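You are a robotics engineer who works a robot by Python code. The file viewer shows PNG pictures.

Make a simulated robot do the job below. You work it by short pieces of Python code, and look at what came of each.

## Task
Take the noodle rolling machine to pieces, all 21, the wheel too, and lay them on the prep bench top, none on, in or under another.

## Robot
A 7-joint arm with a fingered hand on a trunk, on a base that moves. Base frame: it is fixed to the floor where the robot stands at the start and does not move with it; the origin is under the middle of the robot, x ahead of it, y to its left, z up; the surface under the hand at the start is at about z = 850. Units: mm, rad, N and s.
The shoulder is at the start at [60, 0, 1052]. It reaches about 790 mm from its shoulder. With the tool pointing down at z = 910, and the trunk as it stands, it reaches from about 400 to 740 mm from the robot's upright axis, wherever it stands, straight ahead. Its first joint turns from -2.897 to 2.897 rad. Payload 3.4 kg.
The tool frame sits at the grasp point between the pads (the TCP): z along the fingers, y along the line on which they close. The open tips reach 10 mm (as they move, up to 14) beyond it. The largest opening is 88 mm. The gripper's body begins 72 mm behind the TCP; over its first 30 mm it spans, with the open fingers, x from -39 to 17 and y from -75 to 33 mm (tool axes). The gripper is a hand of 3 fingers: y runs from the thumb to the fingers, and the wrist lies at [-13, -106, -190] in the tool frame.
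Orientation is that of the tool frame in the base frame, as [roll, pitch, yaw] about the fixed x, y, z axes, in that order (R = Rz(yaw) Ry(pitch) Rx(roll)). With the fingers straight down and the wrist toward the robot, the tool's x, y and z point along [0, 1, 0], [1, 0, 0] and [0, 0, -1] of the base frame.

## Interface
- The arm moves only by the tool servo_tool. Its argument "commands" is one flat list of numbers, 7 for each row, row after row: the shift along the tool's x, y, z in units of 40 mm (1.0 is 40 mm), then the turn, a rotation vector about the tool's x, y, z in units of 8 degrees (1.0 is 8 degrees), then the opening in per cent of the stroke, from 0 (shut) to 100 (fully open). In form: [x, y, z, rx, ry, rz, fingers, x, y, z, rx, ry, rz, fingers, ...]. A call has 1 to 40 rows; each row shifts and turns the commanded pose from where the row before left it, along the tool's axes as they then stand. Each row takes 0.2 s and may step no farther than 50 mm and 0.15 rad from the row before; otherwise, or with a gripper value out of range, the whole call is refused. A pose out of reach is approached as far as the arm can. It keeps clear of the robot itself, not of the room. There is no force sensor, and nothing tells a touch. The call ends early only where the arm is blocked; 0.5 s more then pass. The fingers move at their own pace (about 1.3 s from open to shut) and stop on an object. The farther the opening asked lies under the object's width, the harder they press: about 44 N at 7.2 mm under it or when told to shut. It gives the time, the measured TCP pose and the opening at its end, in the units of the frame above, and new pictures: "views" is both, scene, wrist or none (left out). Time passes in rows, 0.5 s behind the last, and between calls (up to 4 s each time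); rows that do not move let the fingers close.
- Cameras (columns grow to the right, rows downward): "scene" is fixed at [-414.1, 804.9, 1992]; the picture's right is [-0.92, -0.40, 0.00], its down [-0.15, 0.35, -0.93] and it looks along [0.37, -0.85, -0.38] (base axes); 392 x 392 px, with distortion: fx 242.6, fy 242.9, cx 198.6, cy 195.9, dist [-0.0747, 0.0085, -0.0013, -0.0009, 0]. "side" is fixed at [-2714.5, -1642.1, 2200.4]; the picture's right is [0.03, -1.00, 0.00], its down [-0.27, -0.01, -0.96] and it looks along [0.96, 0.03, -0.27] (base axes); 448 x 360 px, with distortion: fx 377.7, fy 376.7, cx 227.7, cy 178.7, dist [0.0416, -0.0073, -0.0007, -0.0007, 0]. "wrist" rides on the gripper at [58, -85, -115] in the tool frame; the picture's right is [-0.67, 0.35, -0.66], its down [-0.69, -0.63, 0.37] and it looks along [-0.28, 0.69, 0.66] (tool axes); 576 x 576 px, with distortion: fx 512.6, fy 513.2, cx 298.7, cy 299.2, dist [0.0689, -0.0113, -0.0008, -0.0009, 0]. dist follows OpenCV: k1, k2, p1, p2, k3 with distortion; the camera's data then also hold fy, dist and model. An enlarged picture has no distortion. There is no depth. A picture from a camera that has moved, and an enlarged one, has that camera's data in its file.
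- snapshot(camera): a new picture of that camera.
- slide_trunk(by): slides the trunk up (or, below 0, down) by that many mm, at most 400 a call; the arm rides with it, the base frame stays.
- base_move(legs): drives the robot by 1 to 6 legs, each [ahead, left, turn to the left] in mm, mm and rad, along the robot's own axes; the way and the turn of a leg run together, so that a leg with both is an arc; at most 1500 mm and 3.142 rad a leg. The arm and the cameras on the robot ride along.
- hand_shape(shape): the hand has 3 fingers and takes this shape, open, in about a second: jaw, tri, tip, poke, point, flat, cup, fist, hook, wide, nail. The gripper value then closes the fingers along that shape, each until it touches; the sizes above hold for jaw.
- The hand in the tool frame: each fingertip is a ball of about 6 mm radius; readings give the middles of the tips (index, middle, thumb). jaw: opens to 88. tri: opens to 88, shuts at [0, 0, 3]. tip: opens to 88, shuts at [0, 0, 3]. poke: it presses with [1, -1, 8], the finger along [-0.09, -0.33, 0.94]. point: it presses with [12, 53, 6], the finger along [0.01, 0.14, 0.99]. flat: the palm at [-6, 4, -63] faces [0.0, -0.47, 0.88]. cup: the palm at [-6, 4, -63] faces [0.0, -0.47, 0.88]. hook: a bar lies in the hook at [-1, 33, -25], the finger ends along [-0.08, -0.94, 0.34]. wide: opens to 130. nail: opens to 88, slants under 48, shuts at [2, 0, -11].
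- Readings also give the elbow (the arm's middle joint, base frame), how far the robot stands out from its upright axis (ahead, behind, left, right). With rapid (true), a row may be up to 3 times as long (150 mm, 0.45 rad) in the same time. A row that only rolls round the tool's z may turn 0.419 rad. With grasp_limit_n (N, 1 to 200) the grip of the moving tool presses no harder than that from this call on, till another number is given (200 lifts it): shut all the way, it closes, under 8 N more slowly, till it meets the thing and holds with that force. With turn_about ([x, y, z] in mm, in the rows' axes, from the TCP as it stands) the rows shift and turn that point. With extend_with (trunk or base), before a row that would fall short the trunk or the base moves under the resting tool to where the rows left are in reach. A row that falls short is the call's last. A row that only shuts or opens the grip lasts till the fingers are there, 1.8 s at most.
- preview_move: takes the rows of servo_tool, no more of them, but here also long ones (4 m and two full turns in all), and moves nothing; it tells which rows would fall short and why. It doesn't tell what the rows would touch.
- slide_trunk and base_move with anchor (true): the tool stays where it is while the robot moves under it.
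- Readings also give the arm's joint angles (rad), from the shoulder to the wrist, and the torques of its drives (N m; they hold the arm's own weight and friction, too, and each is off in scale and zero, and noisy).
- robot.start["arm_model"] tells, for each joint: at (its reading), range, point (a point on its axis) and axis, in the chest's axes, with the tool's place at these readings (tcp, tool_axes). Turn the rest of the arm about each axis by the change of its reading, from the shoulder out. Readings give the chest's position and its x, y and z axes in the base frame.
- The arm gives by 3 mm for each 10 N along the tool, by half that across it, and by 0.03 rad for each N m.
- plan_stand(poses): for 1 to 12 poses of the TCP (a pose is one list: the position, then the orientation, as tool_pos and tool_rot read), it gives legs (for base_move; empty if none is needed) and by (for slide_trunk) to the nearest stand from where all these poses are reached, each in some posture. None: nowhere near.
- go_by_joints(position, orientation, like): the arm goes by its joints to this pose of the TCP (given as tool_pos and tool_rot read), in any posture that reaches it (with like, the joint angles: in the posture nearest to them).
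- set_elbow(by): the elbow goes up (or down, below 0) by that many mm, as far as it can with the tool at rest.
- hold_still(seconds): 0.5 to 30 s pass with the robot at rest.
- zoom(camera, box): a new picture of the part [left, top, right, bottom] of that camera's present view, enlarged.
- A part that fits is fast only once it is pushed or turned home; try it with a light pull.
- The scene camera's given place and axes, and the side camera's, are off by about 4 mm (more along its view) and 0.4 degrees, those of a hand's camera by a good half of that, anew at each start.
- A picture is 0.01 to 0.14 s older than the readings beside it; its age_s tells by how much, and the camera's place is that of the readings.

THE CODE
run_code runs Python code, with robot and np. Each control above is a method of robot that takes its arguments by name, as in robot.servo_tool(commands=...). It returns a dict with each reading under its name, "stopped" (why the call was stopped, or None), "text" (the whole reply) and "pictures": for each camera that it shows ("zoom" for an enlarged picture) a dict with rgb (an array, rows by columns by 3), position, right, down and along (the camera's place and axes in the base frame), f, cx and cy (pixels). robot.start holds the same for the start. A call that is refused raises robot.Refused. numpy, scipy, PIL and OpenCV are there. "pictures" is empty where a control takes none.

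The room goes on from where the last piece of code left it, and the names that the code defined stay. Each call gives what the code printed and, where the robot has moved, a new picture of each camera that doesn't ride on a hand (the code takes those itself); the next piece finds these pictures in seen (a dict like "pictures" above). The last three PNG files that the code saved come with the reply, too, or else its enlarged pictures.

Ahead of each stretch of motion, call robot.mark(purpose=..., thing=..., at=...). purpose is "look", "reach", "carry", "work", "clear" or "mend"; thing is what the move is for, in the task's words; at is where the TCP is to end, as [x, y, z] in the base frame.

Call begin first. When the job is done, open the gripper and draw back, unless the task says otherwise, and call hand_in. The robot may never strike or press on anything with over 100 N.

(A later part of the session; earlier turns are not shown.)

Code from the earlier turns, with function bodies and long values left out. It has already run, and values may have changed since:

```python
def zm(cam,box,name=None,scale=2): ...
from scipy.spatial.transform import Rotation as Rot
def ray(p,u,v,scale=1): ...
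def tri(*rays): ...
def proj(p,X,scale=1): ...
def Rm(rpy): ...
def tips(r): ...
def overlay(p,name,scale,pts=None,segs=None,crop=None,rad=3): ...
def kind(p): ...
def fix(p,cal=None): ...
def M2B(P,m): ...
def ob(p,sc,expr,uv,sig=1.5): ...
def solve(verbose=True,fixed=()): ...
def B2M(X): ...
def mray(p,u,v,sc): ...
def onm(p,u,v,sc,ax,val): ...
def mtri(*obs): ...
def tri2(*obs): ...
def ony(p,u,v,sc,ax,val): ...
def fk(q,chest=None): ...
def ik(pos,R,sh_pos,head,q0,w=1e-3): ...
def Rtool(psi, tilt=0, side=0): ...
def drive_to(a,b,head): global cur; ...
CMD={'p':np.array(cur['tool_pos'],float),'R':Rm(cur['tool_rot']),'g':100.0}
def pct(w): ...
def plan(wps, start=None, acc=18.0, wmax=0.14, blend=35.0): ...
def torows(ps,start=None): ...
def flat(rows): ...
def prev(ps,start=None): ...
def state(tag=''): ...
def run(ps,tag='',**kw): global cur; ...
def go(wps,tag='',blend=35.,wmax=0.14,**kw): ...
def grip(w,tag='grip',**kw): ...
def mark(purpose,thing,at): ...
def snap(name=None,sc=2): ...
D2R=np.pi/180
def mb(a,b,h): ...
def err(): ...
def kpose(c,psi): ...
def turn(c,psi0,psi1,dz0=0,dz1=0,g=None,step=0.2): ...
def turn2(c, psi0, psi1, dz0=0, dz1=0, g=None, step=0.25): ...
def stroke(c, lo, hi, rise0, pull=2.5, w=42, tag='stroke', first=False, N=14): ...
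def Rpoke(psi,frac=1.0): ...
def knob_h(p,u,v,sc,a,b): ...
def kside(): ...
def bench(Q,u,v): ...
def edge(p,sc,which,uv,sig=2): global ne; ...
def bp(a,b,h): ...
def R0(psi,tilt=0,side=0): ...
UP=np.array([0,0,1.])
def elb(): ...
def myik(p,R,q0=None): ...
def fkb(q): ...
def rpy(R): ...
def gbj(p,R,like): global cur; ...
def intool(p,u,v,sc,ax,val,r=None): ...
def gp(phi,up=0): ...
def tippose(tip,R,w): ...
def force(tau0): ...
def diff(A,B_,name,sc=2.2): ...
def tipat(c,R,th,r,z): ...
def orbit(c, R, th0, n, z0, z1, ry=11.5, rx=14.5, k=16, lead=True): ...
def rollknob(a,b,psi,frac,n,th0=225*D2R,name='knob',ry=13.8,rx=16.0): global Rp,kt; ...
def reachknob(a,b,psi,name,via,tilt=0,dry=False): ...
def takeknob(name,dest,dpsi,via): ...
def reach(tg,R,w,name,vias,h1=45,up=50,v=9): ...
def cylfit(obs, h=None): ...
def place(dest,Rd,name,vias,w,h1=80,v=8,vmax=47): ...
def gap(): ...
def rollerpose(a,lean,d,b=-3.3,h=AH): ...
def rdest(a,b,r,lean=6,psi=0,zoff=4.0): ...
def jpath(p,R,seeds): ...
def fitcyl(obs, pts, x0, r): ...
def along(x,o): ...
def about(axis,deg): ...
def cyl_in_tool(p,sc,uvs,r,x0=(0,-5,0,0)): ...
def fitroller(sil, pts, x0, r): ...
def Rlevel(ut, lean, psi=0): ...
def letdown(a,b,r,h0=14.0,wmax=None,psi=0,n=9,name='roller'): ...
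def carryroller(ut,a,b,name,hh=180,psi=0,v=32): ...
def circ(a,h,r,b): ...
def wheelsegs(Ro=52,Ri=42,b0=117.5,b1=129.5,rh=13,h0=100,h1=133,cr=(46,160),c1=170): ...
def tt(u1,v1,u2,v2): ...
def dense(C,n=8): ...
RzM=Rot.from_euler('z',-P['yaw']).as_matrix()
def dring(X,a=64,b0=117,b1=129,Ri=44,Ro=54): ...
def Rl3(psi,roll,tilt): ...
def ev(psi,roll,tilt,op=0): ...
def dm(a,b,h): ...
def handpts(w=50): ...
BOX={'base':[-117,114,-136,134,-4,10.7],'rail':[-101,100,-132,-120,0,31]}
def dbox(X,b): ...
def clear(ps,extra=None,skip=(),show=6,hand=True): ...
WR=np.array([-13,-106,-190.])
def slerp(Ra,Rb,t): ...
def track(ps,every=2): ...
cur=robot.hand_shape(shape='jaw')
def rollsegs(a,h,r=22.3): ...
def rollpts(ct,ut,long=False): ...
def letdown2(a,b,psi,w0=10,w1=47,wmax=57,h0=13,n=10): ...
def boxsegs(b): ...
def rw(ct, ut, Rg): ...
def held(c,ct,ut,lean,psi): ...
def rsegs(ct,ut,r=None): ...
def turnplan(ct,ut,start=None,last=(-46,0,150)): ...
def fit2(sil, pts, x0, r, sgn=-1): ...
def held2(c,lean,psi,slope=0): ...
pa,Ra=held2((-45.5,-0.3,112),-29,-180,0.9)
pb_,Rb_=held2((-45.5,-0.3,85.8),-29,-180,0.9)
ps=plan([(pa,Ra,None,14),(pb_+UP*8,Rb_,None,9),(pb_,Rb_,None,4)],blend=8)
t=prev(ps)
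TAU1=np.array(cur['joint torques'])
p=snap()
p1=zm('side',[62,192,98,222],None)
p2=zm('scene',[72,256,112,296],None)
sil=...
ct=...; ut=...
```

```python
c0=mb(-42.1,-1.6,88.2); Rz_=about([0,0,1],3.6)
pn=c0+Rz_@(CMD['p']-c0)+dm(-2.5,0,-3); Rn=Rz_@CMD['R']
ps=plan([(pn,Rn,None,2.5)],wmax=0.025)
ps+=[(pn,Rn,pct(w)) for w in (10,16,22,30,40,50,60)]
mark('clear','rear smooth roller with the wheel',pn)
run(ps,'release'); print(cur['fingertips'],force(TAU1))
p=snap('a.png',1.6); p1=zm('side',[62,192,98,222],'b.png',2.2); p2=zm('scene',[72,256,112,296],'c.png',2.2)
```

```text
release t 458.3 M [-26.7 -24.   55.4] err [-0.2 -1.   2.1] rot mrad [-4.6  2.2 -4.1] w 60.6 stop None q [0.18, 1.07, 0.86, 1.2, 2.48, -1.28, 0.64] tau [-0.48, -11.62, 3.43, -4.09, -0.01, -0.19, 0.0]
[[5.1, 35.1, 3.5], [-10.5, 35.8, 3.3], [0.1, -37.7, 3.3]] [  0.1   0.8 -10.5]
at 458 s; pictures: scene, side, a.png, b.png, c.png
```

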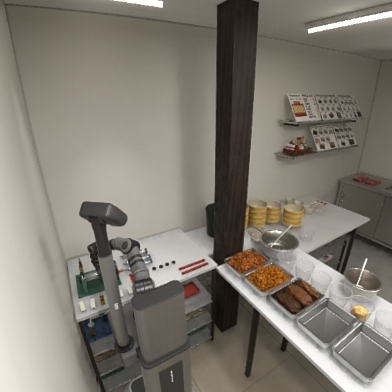

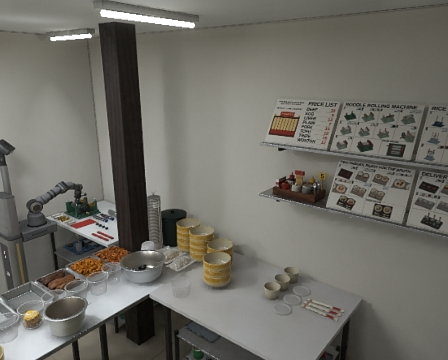

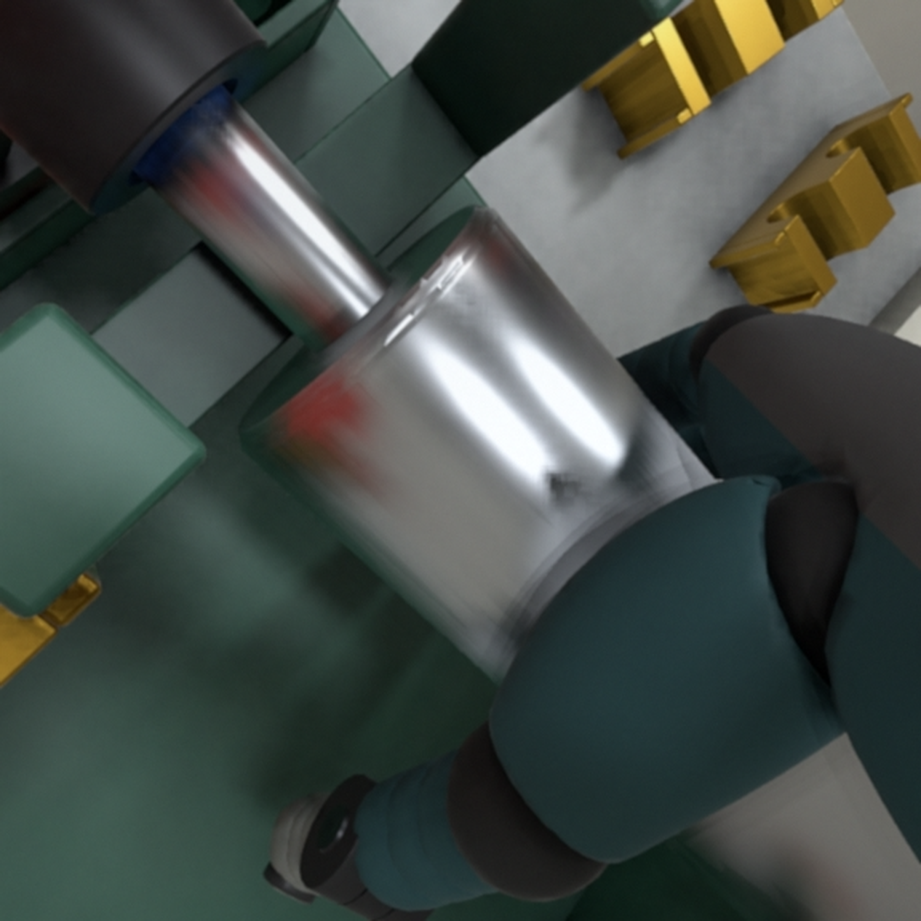

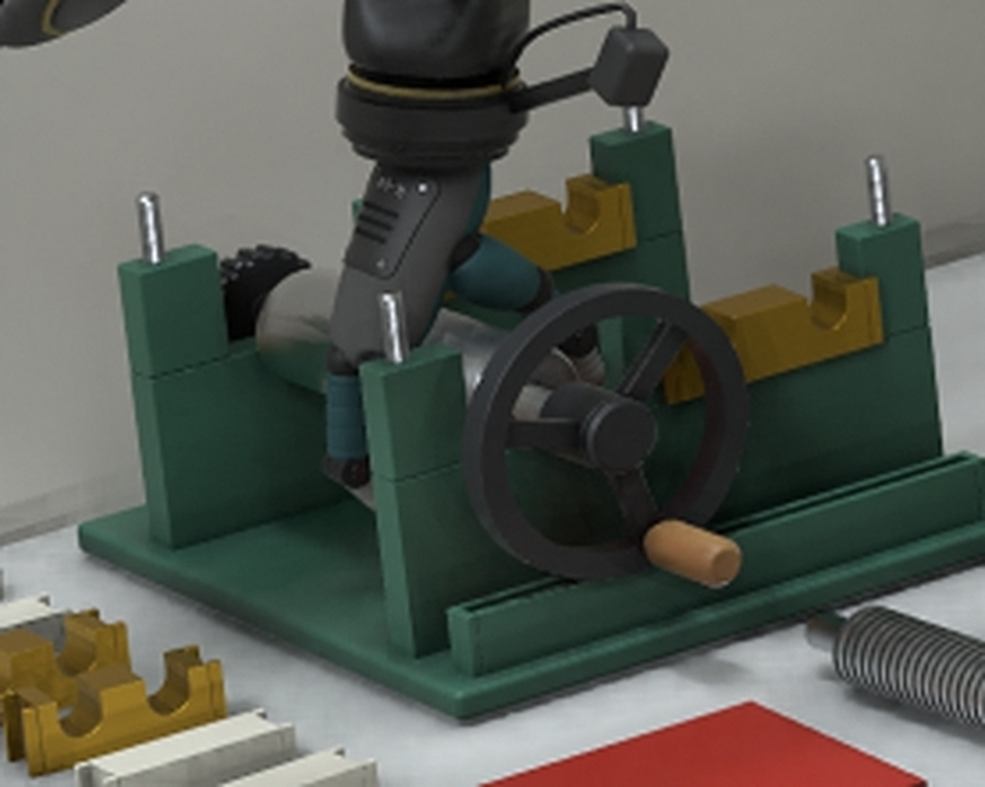

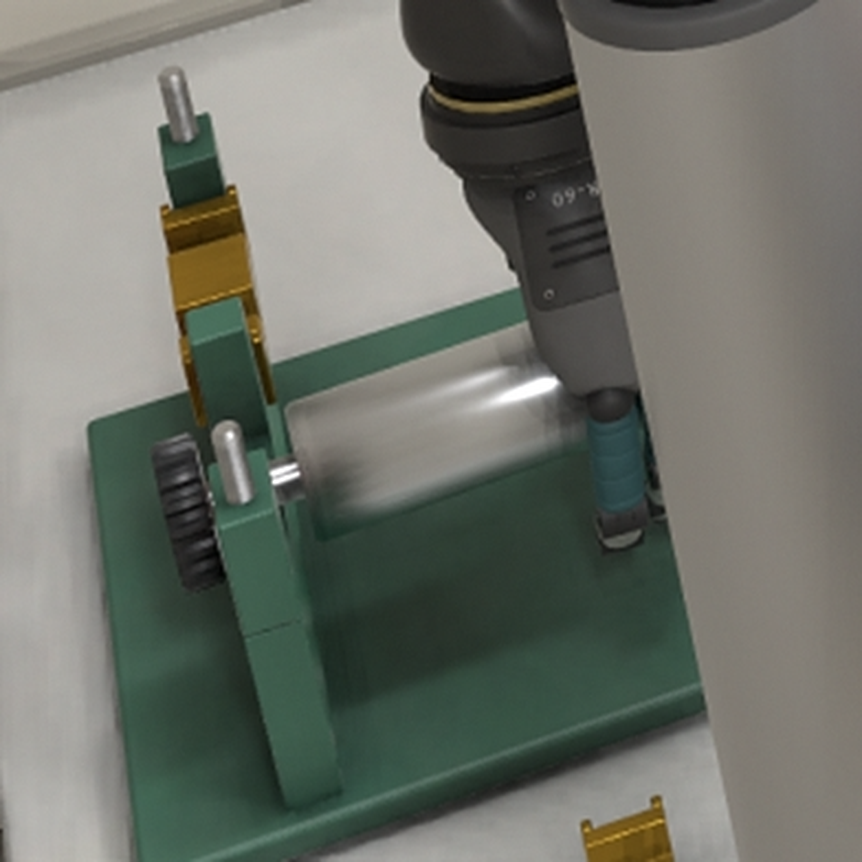

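```python
sil=[(p,u,v,1.6) for u,v in [(498,212),(617,358),(718,479),(250,459),(375,572),(495,683),(685,831),(790,918)]]+[(p2,400,366,2.2),(p2,520,324,2.2),(p2,400,510,2.2),(p2,570,455,2.2)]
ct,ut=fit2(sil,[((p,177,127,1.6),101.5),((p1,625,436,2.2),133),((p2,299,474,2.2),-73)],[-46,0,88,0,0],22.3)
overlay(fix(p1),'b.png',2.2,segs=rsegs(ct,ut))
R_=Rm(cur['tool_rot']); cW=np.array(cur['tool_pos'])+R_@(ct+ut*123); uW=R_@ut; print('wheel',B2M(cW),RzM@uW*100)
def Rax(u,spin):
    # tool z along -u (toward the hub), tool y away from the robot, spun about the axis (positive: wrist higher)
    z=-u/np.linalg.norm(u); y=dm(1,0,0); y=y-z*(y@z); y/=np.linalg.norm(y); x=np.cross(y,z)
    return np.array([x,y,z]).T@Rot.from_euler('z',spin*D2R).as_matrix()
for spin in (0,25,45):
    RW=Rax(uW,spin); pW=cW+uW*70
    print(spin,'wrist',B2M(pW+RW@WR))
    for seed in ([0.9,1.1,0.9,1.9,1.0,-1.3,-1.5],[0.9,1.1,0.9,1.9,-2.0,1.3,1.6],[0.9,1.1,0.9,1.9,2.4,-1.0,-2.0]):
        q,e=myik(pW,RW,seed); print('   ',q.round(2).tolist(),round(e,1),B2M(fkb(q)[2][3]))
```

```text
M [-50.7  -2.   89.3] [-0.076, 0.997, 0.02] res [ 0.3 -0.6 -1.5 -0.4  0.3  1.3 -0.5 -1.1 -0.8 -0.6 -1.8 -0.1 -0.1  1.7 -0.3  0.  -0.2 -0.3  0.1 -0.3  0.1] 
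tool [-24.3   4.5 -40. ] [-0.999, 0.053, 0.0]
wheel [ -41.3 -124.6   86.8] [  7.6 -99.7  -2. ]
0 wrist [-127.1 -391.6   68.4]
    [1.45, 2.06, 1.58, 1.51, 2.54, -0.9, -3.0] 43.9 [-436.6 -413.4  135.8]
    [1.43, 2.06, 1.44, 1.49, -0.33, 0.86, -0.21] 0.2 [-432.6 -409.8  131.6]
    [1.45, 2.06, 1.58, 1.51, 2.54, -0.9, -3.0] 43.9 [-436.6 -413.4  135.8]
25 wrist [-122.7 -392.2  114.4]
    [1.44, 2.02, 1.53, 1.56, 2.42, -0.88, -2.63] 0.1 [-432.7 -416.2  143.5]
    [1.44, 2.02, 1.53, 1.56, -0.72, 0.88, 0.51] 0.0 [-432.7 -416.3  143.6]
    [1.41, 1.83, 1.37, 1.56, 2.74, -0.8, -2.82] 0.1 [-424.5 -430.3  185.1]
45 wrist [-105.3 -391.6  147.1]
    [1.37, 1.85, 1.49, 1.53, 2.41, -0.96, -2.26] 0.1 [-413.5 -425.9  183.9]
    [1.37, 1.84, 1.48, 1.53, -0.72, 0.96, 0.87] 0.0 [-413.3 -426.4  185.6]
    [1.32, 1.6, 1.27, 1.53, 2.83, -0.86, -2.5] 0.0 [-400.6 -431.5  240.4]
at 458 s; pictures: b.png
```

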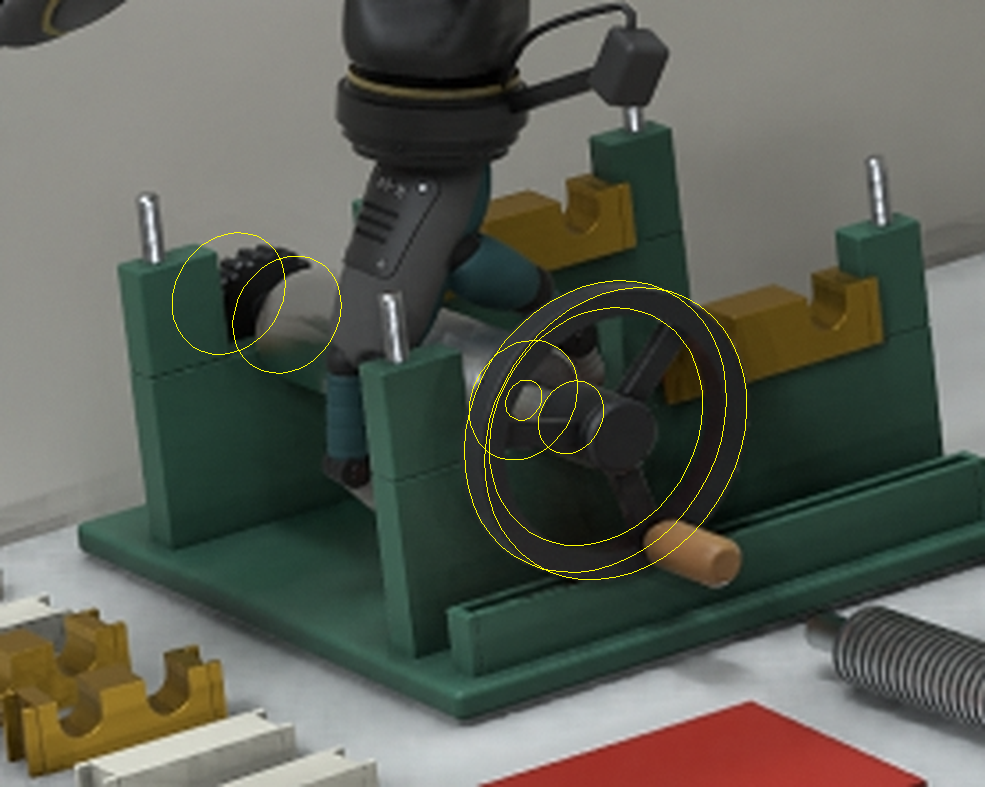

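```python
cW=mb(-41.3,-124.6,87.5); uW=dm(0.035,-1,0.0); uW/=np.linalg.norm(uW)
RW=Rax(uW,20); hovW=cW+uW*85
zc=CMD['R'][:,2]; pU=mb(-75,-75,205)
ps=plan([(CMD['p']-zc*72,None,None,25),(mb(-68,-35,185),None,None,40),(pU,None,None,40)],blend=25)
t=prev(ps); print(len(ps),t.split('\n')[0])
BOX['rear']=[-75,-22,-100,110,62,111]; BOX['wheel']=[-96,14,-131,-117,32,142]; BOX['crank']=[-29,-10,-174,-129,34,53]
clear(ps[4:],show=3)
qs,e=myik(pU,CMD['R'],cur['joint angles']); print(qs.round(2).tolist())
for seed in ([1.2,1.4,1.1,1.55,-0.1,0.95,0.1],[1.0,1.1,0.7,1.55,0.4,1.1,-0.3]):
    qe,e=myik(hovW,RW,seed); print(qe.round(2).tolist(),round(e,1))
    pj=[]
    for t_ in np.linspace(0,1,21):
        pp,RR,J=fkb(qs+(qe-qs)*t_); pj.append((pp,RR,68))
        if round(t_*20)%2==0: print('  ',B2M(pp).round(),'wrist',B2M(J[5]).round(),'elbow',B2M(J[3]).round())
    clear(pj,show=4)
```

```text
8 every row is in reach
   rear (27.2, 0, [5.0, 36.0, 3.0])
   studFR (28.4, 2, [5.0, 36.0, 3.0])
   postFR (37.7, 0, [5.0, 36.0, 3.0])
[0.49, 0.66, 1.07, 1.44, 2.68, -1.47, 0.57]
[1.41, 1.63, 1.19, 1.59, 0.03, 0.73, -0.05] 0.0
   [-75. -75. 205.] wrist [-75. -73. 423.] elbow [-337. -241.  453.]
   [  -5. -125.  177.] wrist [ -56. -115.  388.] elbow [-327. -265.  435.]
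   [  53. -171.  160.] wrist [ -45. -158.  354.] elbow [-321. -291.  416.]
   [  98. -209.  152.] wrist [ -41. -199.  319.] elbow [-320. -316.  396.]
   [ 128. -235.  150.] wrist [ -42. -239.  285.] elbow [-324. -341.  374.]
   [ 140. -248.  149.] wrist [ -50. -276.  253.] elbow [-332. -365.  351.]
   [ 135. -249.  148.] wrist [ -61. -309.  221.] elbow [-345. -387.  327.]
   [ 112. -242.  143.] wrist [ -77. -339.  191.] elbow [-360. -406.  303.]
   [  74. -230.  132.] wrist [ -95. -364.  163.] elbow [-379. -421.  278.]
   [  23. -218.  113.] wrist [-115. -386.  136.] elbow [-401. -432.  253.]
   [ -38. -210.   88.] wrist [-136. -403.  112.] elbow [-423. -439.  228.]
   wheel (2.1, 2, [-9.0, 36.0, 3.0])
   studFR (19.0, 1, [-9.0, 44.0, -8.0])
   cutters (23.9, 20, [-9.0, 44.0, -25.0])
   crank (28.4, 20, [-9.0, 36.0, 3.0])
[1.21, 1.31, 0.85, 1.59, 0.71, 0.85, -0.48] 0.0
   [-75. -75. 205.] wrist [-75. -73. 423.] elbow [-337. -241.  453.]
   [  -9. -116.  180.] wrist [ -58. -113.  393.] elbow [-330. -259.  441.]
   [  47. -158.  166.] wrist [ -47. -153.  362.] elbow [-326. -279.  428.]
   [  91. -195.  158.] wrist [ -42. -193.  330.] elbow [-324. -299.  414.]
   [ 120. -223.  153.] wrist [ -43. -231.  298.] elbow [-325. -319.  400.]
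   [ 133. -239.  149.] wrist [ -48. -268.  266.] elbow [-329. -338.  385.]
   [ 130. -244.  143.] wrist [ -58. -302.  234.] elbow [-335. -357.  369.]
   [ 111. -240.  133.] wrist [ -73. -333.  203.] elbow [-344. -375.  353.]
   [  76. -231.  119.] wrist [ -91. -360.  172.] elbow [-354. -391.  337.]
   [  25. -219.  103.] wrist [-112. -384.  141.] elbow [-367. -406.  320.]
   [ -38. -210.   87.] wrist [-136. -403.  112.] elbow [-382. -419.  303.]
   wheel (-4.4, 3, [-9.0, 36.0, 3.0])
   studFR (20.1, 1, [-9.0, 44.0, -8.0])
   cutters (23.9, 20, [-9.0, 44.0, -25.0])
   crank (28.4, 20, [-9.0, 36.0, 3.0])
at 458 s; pictures: scene, side
```

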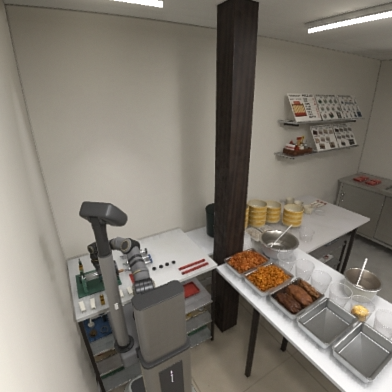

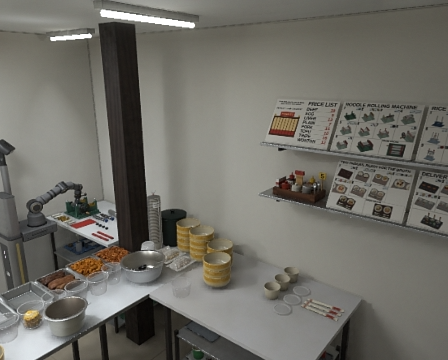

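```python
pU=mb(-80,-175,205); RU=about([0,0,1],25)@CMD['R']
ps=plan([(CMD['p']-zc*72,None,None,25),(mb(-66,-35,205),None,None,42),(pU,RU,None,45)],blend=35)
t=prev(ps); print(len(ps),t.split('\n')[0]); clear(ps[4:],show=3)
qs=np.array(cur['joint angles'])
for p_,R_,g in ps: qs,e=myik(p_,R_,qs)
print(qs.round(2).tolist())
for seed in ([1.3,1.5,1.05,1.55,0.2,0.8,-0.2],):
    qe,e=myik(hovW,RW,seed); print(qe.round(2).tolist(),round(e,1))
    pj=[]
    for t_ in np.linspace(0,1,21):
        pp,RR,J=fkb(qs+(qe-qs)*t_); pj.append((pp,RR,68))
        if round(t_*20)%2==0: print('  ',B2M(pp).round(),'wrist',B2M(J[5]).round(),'elbow',B2M(J[3]).round())
    clear(pj,show=4)
```

```text
11 every row is in reach
   rear (22.1, 0, [5.0, 36.0, 3.0])
   studFR (31.4, 2, [5.0, 36.0, 3.0])
   wheel (37.0, 3, [5.0, 36.0, 3.0])
[0.83, 0.63, 1.17, 1.55, 2.6, -1.5, -0.05]
[1.36, 1.53, 1.09, 1.59, 0.26, 0.75, -0.2] 0.0
   [ -80. -175.  205.] wrist [ -80. -173.  423.] elbow [-369. -286.  461.]
   [ -21. -220.  182.] wrist [ -71. -207.  394.] elbow [-363. -307.  445.]
   [  30. -260.  169.] wrist [ -66. -240.  364.] elbow [-359. -327.  428.]
   [  71. -289.  163.] wrist [ -64. -271.  333.] elbow [-358. -347.  409.]
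   [ 100. -306.  161.] wrist [ -67. -300.  301.] elbow [-359. -365.  390.]
   [ 115. -309.  159.] wrist [ -73. -326.  269.] elbow [-363. -382.  368.]
   [ 115. -300.  155.] wrist [ -81. -348.  237.] elbow [-370. -398.  346.]
   [  99. -281.  146.] wrist [ -92. -368.  204.] elbow [-378. -411.  324.]
   [  67. -257.  132.] wrist [-106. -383.  173.] elbow [-388. -422.  301.]
   [  20. -231.  112.] wrist [-120. -395.  142.] elbow [-400. -431.  277.]
   [ -38. -210.   88.] wrist [-136. -403.  112.] elbow [-412. -437.  253.]
   cutters (23.9, 20, [-9.0, 44.0, -25.0])
   crank (28.4, 20, [-9.0, 36.0, 3.0])
   knobs (43.2, 20, [-11.0, -68.0, -140.0])
   smooth1 (58.1, 16, [-9.0, 44.0, -8.0])
at 458 s; pictures: scene, side
```

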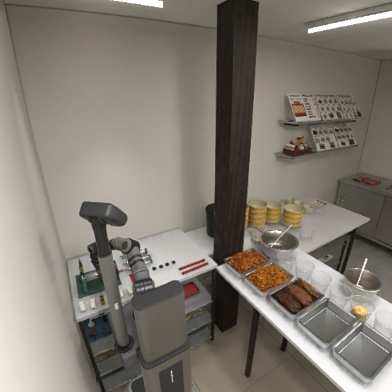

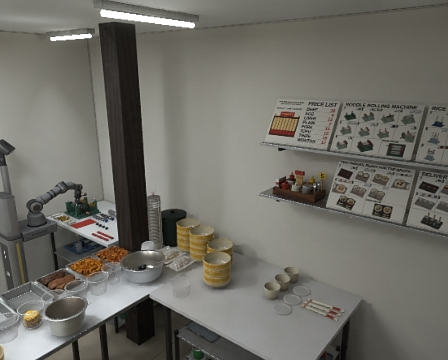

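```python
pp,RR,J=fkb(qs+(qe-qs)*0.12)
ps=plan([(CMD['p']-zc*72,None,None,25),(mb(-62,-35,208),None,None,42),(mb(-40,-150,205),slerp(CMD['R'],RR,0.6),None,47),(pp,RR,None,47)],blend=35)
t=prev(ps); print(len(ps),t.split('\n')[0]); clear(ps[4:],show=3); assert t.startswith('every')
run(ps,'away')
mark('reach','wheel',cW)
q0_=np.array(cur['joint angles']); pj=[(*fkb(q0_+(qe-q0_)*t_)[:2],68) for t_ in np.linspace(0,1,21)]; clear(pj,show=3)
gbj(hovW,RW,qe)
cur=robot.hand_shape(shape='wide'); CMD['g']=100; state('wide'); print(cur['fingertips'])
p=snap('a.png',1.6); p1=zm('side',[62,192,110,232],'b.png',2.2)
```

```text
12 every row is in reach
   rear (26.5, 0, [5.0, 36.0, 3.0])
   studFR (32.7, 2, [5.0, 36.0, 3.0])
   wheel (34.4, 3, [-9.0, 36.0, 3.0])
away t 461.4 M [ -10.7 -228.1  180.2] err [-0.5  0.5  1.1] rot mrad [1.4 0.8 0.3] w 60.6 stop None q [0.88, 0.72, 1.14, 1.55, 2.35, -1.22, -0.08] tau [0.05, -9.15, 3.47, -4.57, -0.2, -0.02, 0.01]
   cutters (23.8, 20, [-9.0, 44.0, -25.0])
   crank (28.8, 20, [-9.0, 36.0, 3.0])
   knobs (43.1, 20, [-11.0, -68.0, -140.0])
joints t 465.2 M [ -37.5 -210.4   87.9] err [ 0.8 -0.8  0.4] rot mrad [-2.2  1.6  0.5] w 61.2 stop None q [1.34, 1.51, 1.08, 1.58, 0.29, 0.75, -0.21] tau [-0.69, -9.81, 5.69, -0.38, 0.43, 0.18, 0.0]
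elbow [-412.7 -437.3  259.2]
wide t 466.1 M [ -37.4 -209.7   87.6] err [ 0.9 -0.1  0.1] rot mrad [-2.2  1.6  0.5] w 128.3 stop None q [1.34, 1.51, 1.08, 1.58, 0.29, 0.75, -0.21] tau [-0.18, -10.03, 5.78, -0.76, 0.41, 0.23, 0.0]
[[5.2, 70.1, -12.3], [-9.0, 70.2, -10.7], [-0.9, -70.3, -12.6]]
at 466 s; pictures: scene, side, a.png, b.png
```

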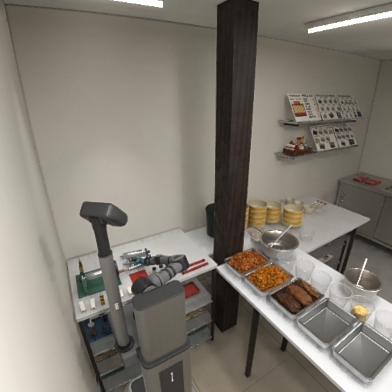

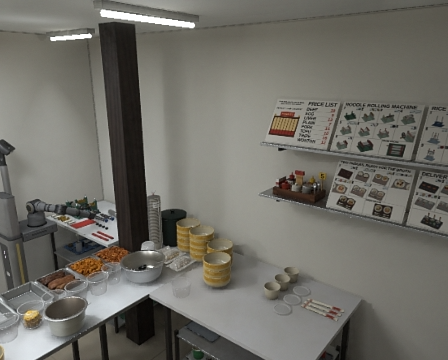

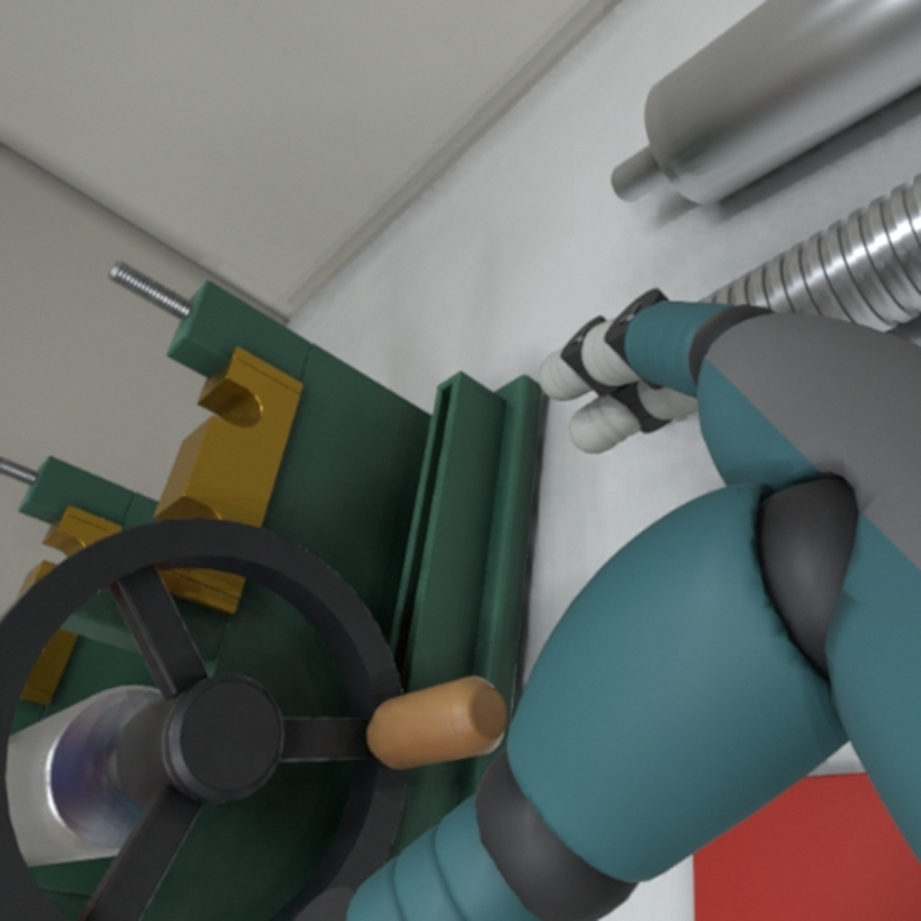

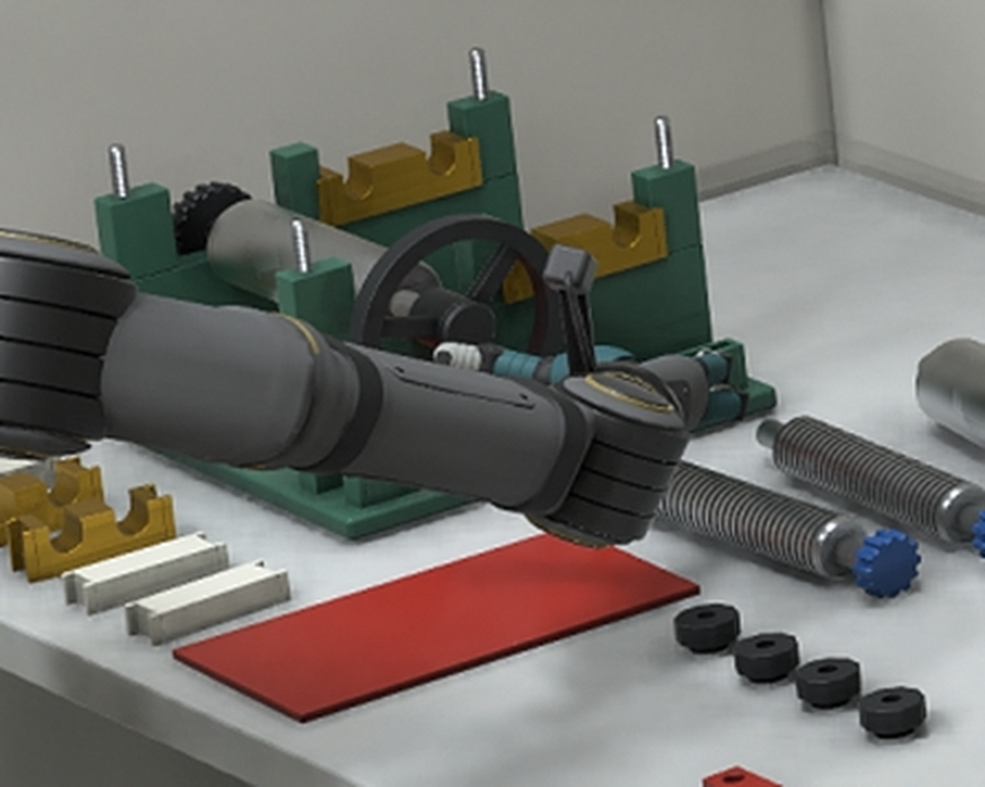

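```python
hubc=mtri((p,232,738,1.6),(p1,472,324,2.2)); print(hubc)
p2=zm('scene',[76,258,108,290],None)
p3=zm('side',[66,194,92,216],None)
def wsegs(c,u,roller=True):
    e1=np.cross(u,UP); e1/=np.linalg.norm(e1); e2=np.cross(e1,u)
    C=lambda s,rad:[c+u*(s-123)+rad*(e1*np.cos(t)+e2*np.sin(t)) for t in np.linspace(0,2*np.pi,49)]
    return [C(133,12.5),C(129,54),C(129,44),C(117,54),C(101.5,13.5)]+([C(73,22.3),C(-73,22.3),C(-99,23.3),C(-110,23.3)] if roller else [])
hc=hubc[0]; lj=np.array([-52,86,85.8]); u_=(hc-lj)/np.linalg.norm(hc-lj); print(u_*100)
uW=dm(*u_); cW=mb(*hc)-uW*10
overlay(fix(p),'a.png',1.6,segs=wsegs(cW,uW)); overlay(fix(p3),'b.png',2.2,segs=wsegs(cW,uW)); overlay(fix(p2),'c.png',2.2,segs=wsegs(cW,uW))
```

```text
(array([ -49. , -149. ,   93.2]), [1.2, 1.2])
[  1.3 -99.9   3.1]
at 466 s; pictures: a.png, b.png, c.png
```

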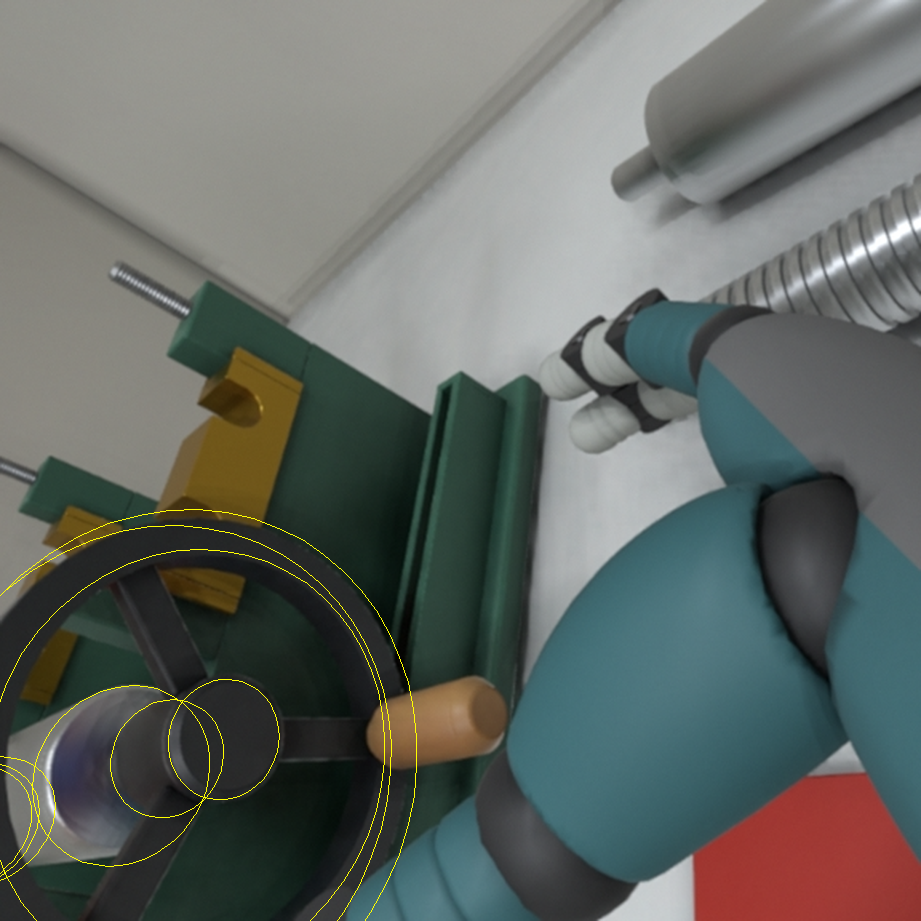

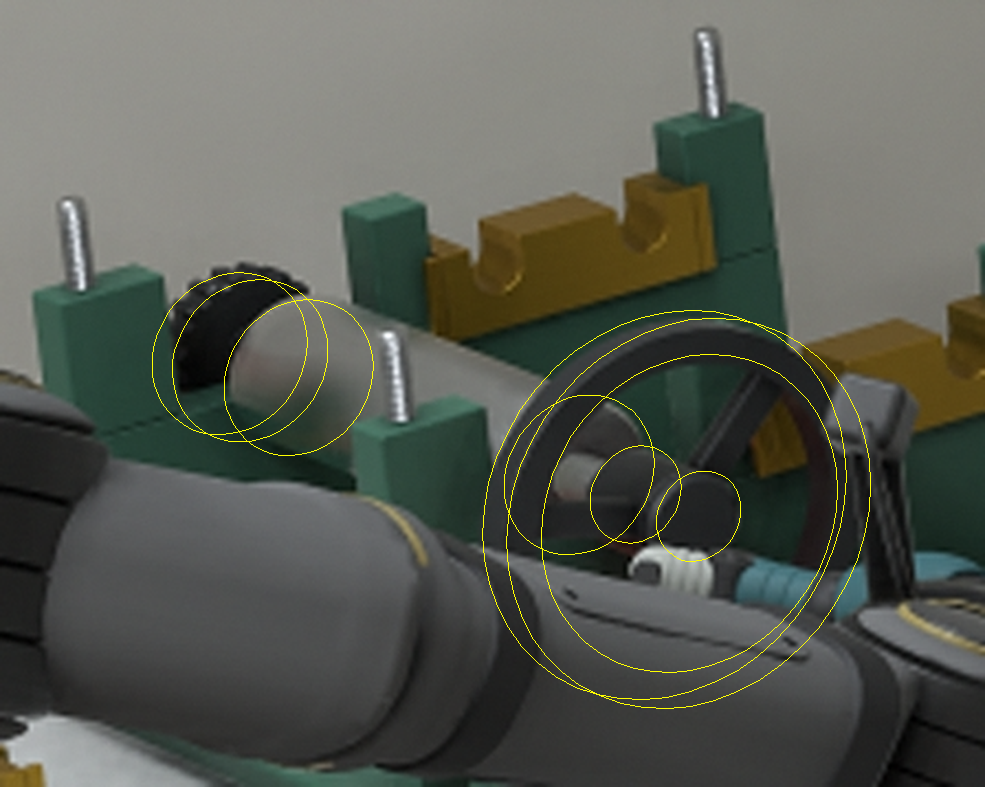

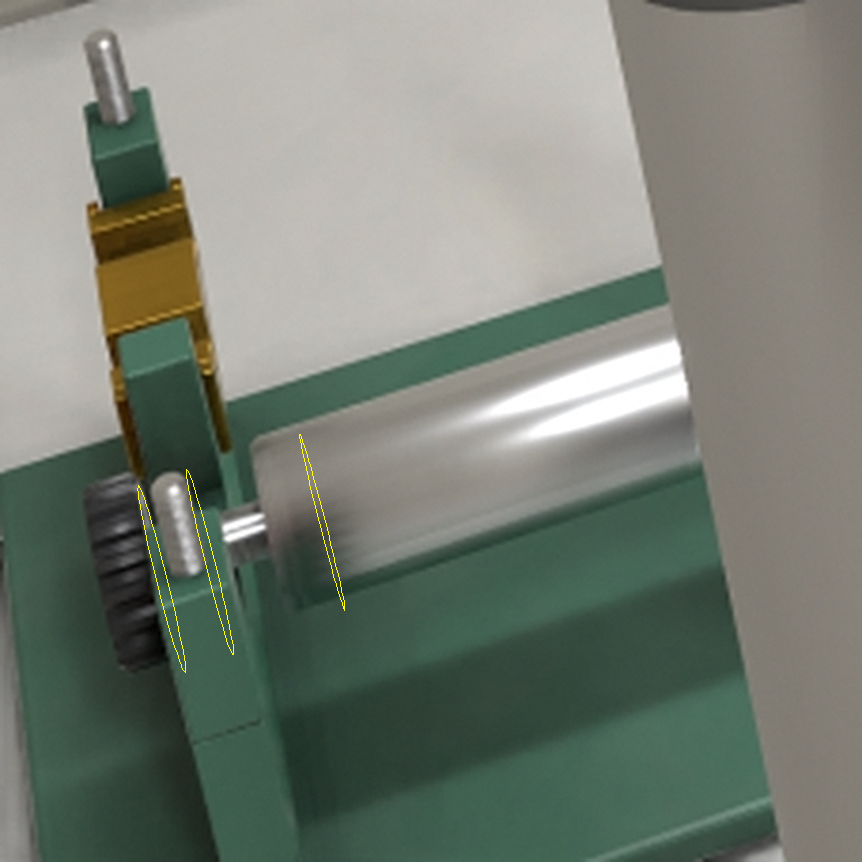

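```python
sil=[(p2,300,421,2.2),(p2,660,306,2.2),(p2,320,601,2.2),(p2,690,475,2.2),(p3,340,303,2.2),(p3,540,383,2.2),(p,30,725,1.6),(p,40,865,1.6)]
ct,ut=fit2(sil,[((p,232,738,1.6),133),((p1,472,324,2.2),133),((p2,270,525,2.2),-73),((p3,699,516,2.2),133)],[-46,0,88,0,0],22.3)
R_=Rm(cur['tool_rot']); cW=np.array(cur['tool_pos'])+R_@(ct+ut*123); uW=R_@ut; print('wheel',B2M(cW),RzM@uW*100)
overlay(fix(p),'a.png',1.6,segs=wsegs(cW,uW)); overlay(fix(p3),'b.png',2.2,segs=wsegs(cW,uW)); overlay(fix(p2),'c.png',2.2,segs=wsegs(cW,uW))
```

```text
M [-47.  -5.  88.] [-0.02, 1.0, -0.004] res [ 0.3 -0.6 -1.2 -1.  -1.7 -2.9 -0.5  0.1 -1.4  1.   1.6  1.3 -1.  -0.7  0.3 -0.5  0.3  0.3 -0.6 -1.1] 
tool [  0.   -2.4 204.8] [0.003, 0.015, 1.0]
wheel [ -44.5 -128.    88.5] [   2.  -100.     0.4]
at 466 s; pictures: a.png, b.png, c.png
```

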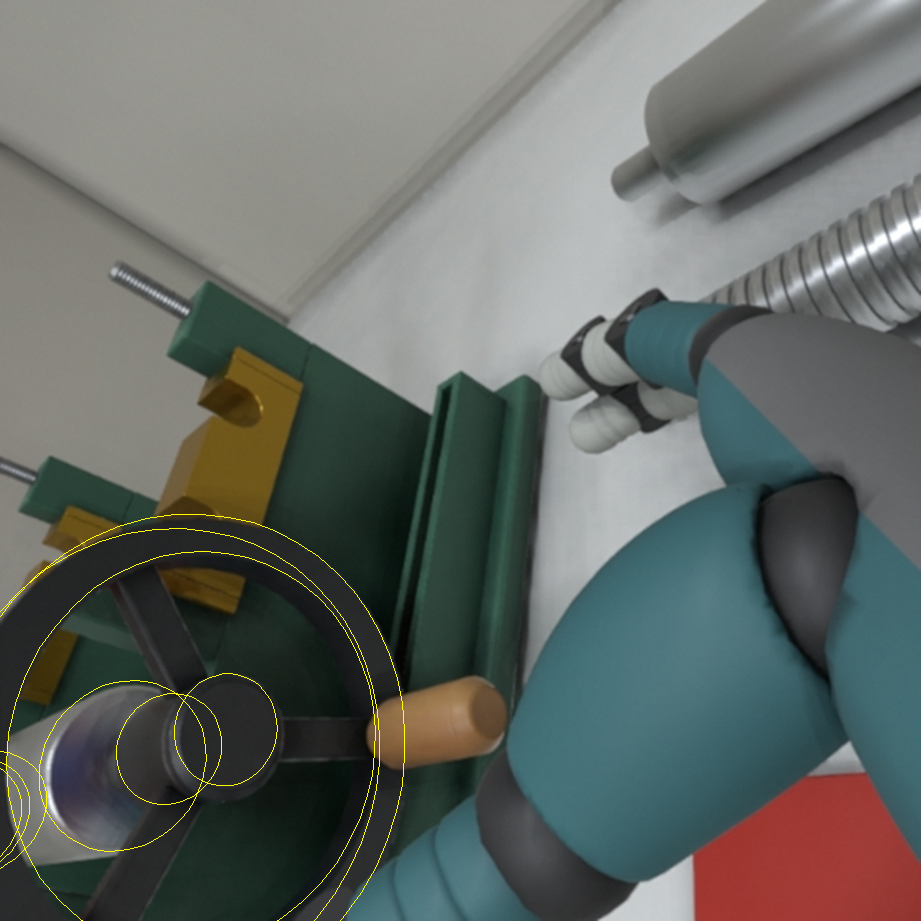

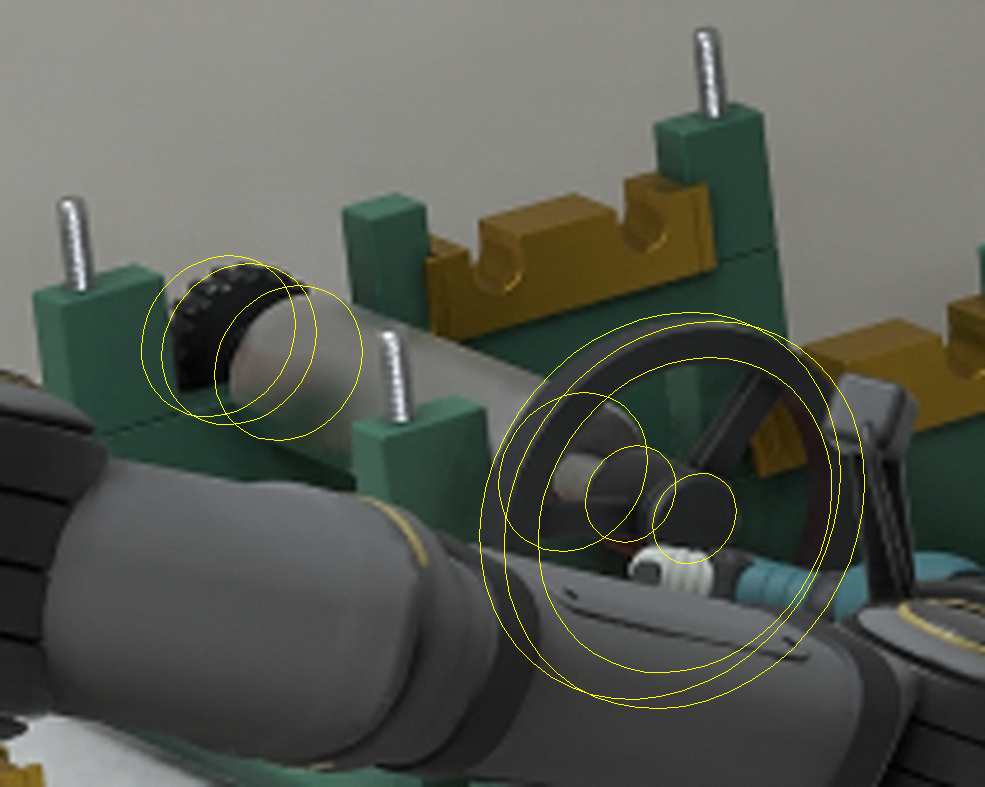

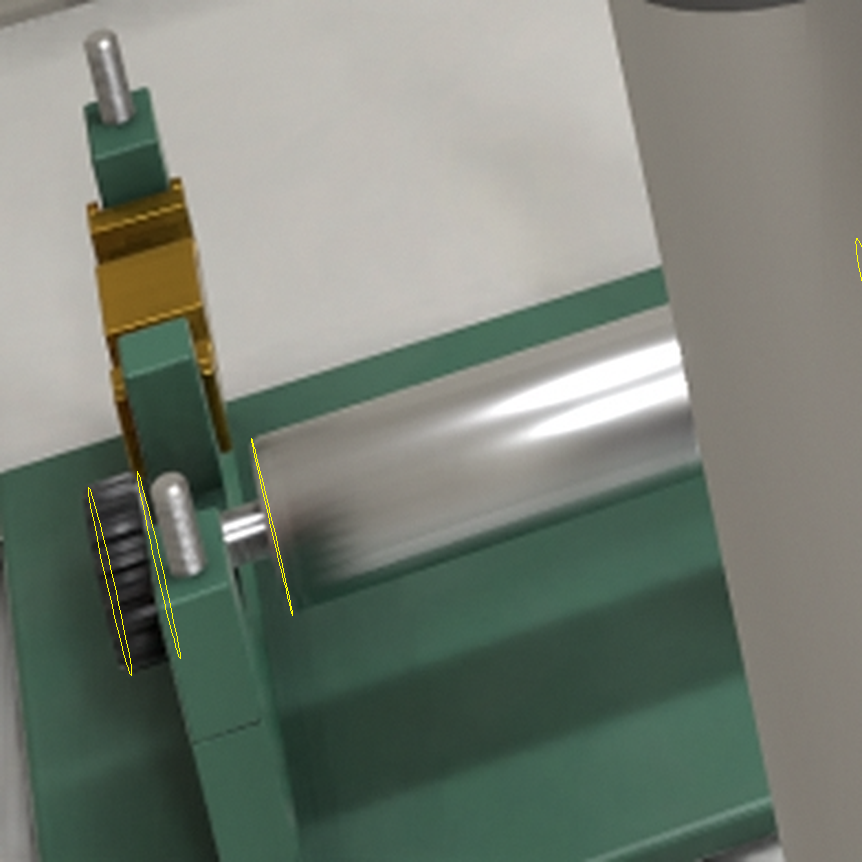

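```python
cW=mb(-45.0,-126.5,87.8); uW=dm(0.012,-1,0.008); uW/=np.linalg.norm(uW)
RW=Rax(uW,20); tgW=cW-RW@np.array([-1,0,-6.])
ps=plan([(tgW+uW*45,RW,None,22),(tgW+uW*10,RW,None,16),(tgW,RW,None,8)],blend=15)
t=prev(ps); assert t.startswith('every'),t
run(ps,'in'); print(cur['fingertips'])
TAU0=np.array(cur['joint torques'])
grip(0,'close',grasp_limit_n=200); print(cur['fingertips'],force(TAU0))
p=snap(); overlay(fix(p),'a.png',1.6,pts=list(tips(cur)),segs=wsegs(cW,uW,False)); p1=zm('side',[66,196,96,222],'b.png',2.2); p2=zm('scene',[112,246,148,282],'c.png',2.2)
```

```text
in t 468.1 M [ -44.2 -120.4   89.7] err [0.5 0.1 1. ] rot mrad [ 5.1  2.7 -0.4] w 129.3 stop None q [1.31, 1.56, 1.13, 1.82, 0.33, 0.44, -0.28] tau [0.31, -8.12, 6.0, 0.38, 0.19, 0.21, -0.03]
[[5.0, 71.8, -11.9], [-10.1, 71.7, -11.7], [0.7, -70.9, -13.2]]
close t 469.8 M [ -44.7 -122.5   88. ] err [-0.  -2.  -0.7] rot mrad [8.6 0.8 5. ] w 106.3 stop None q [1.31, 1.56, 1.13, 1.81, 0.33, 0.45, -0.28] tau [-1.53, -7.94, 5.75, 0.54, 0.17, 0.35, 0.02]
[[6.0, 55.1, -1.7], [-10.1, 54.5, -0.8], [1.1, -57.2, -2.9]] [ 1.7  3.3 -1. ]
at 470 s; pictures: scene, side, a.png, b.png, c.png
```

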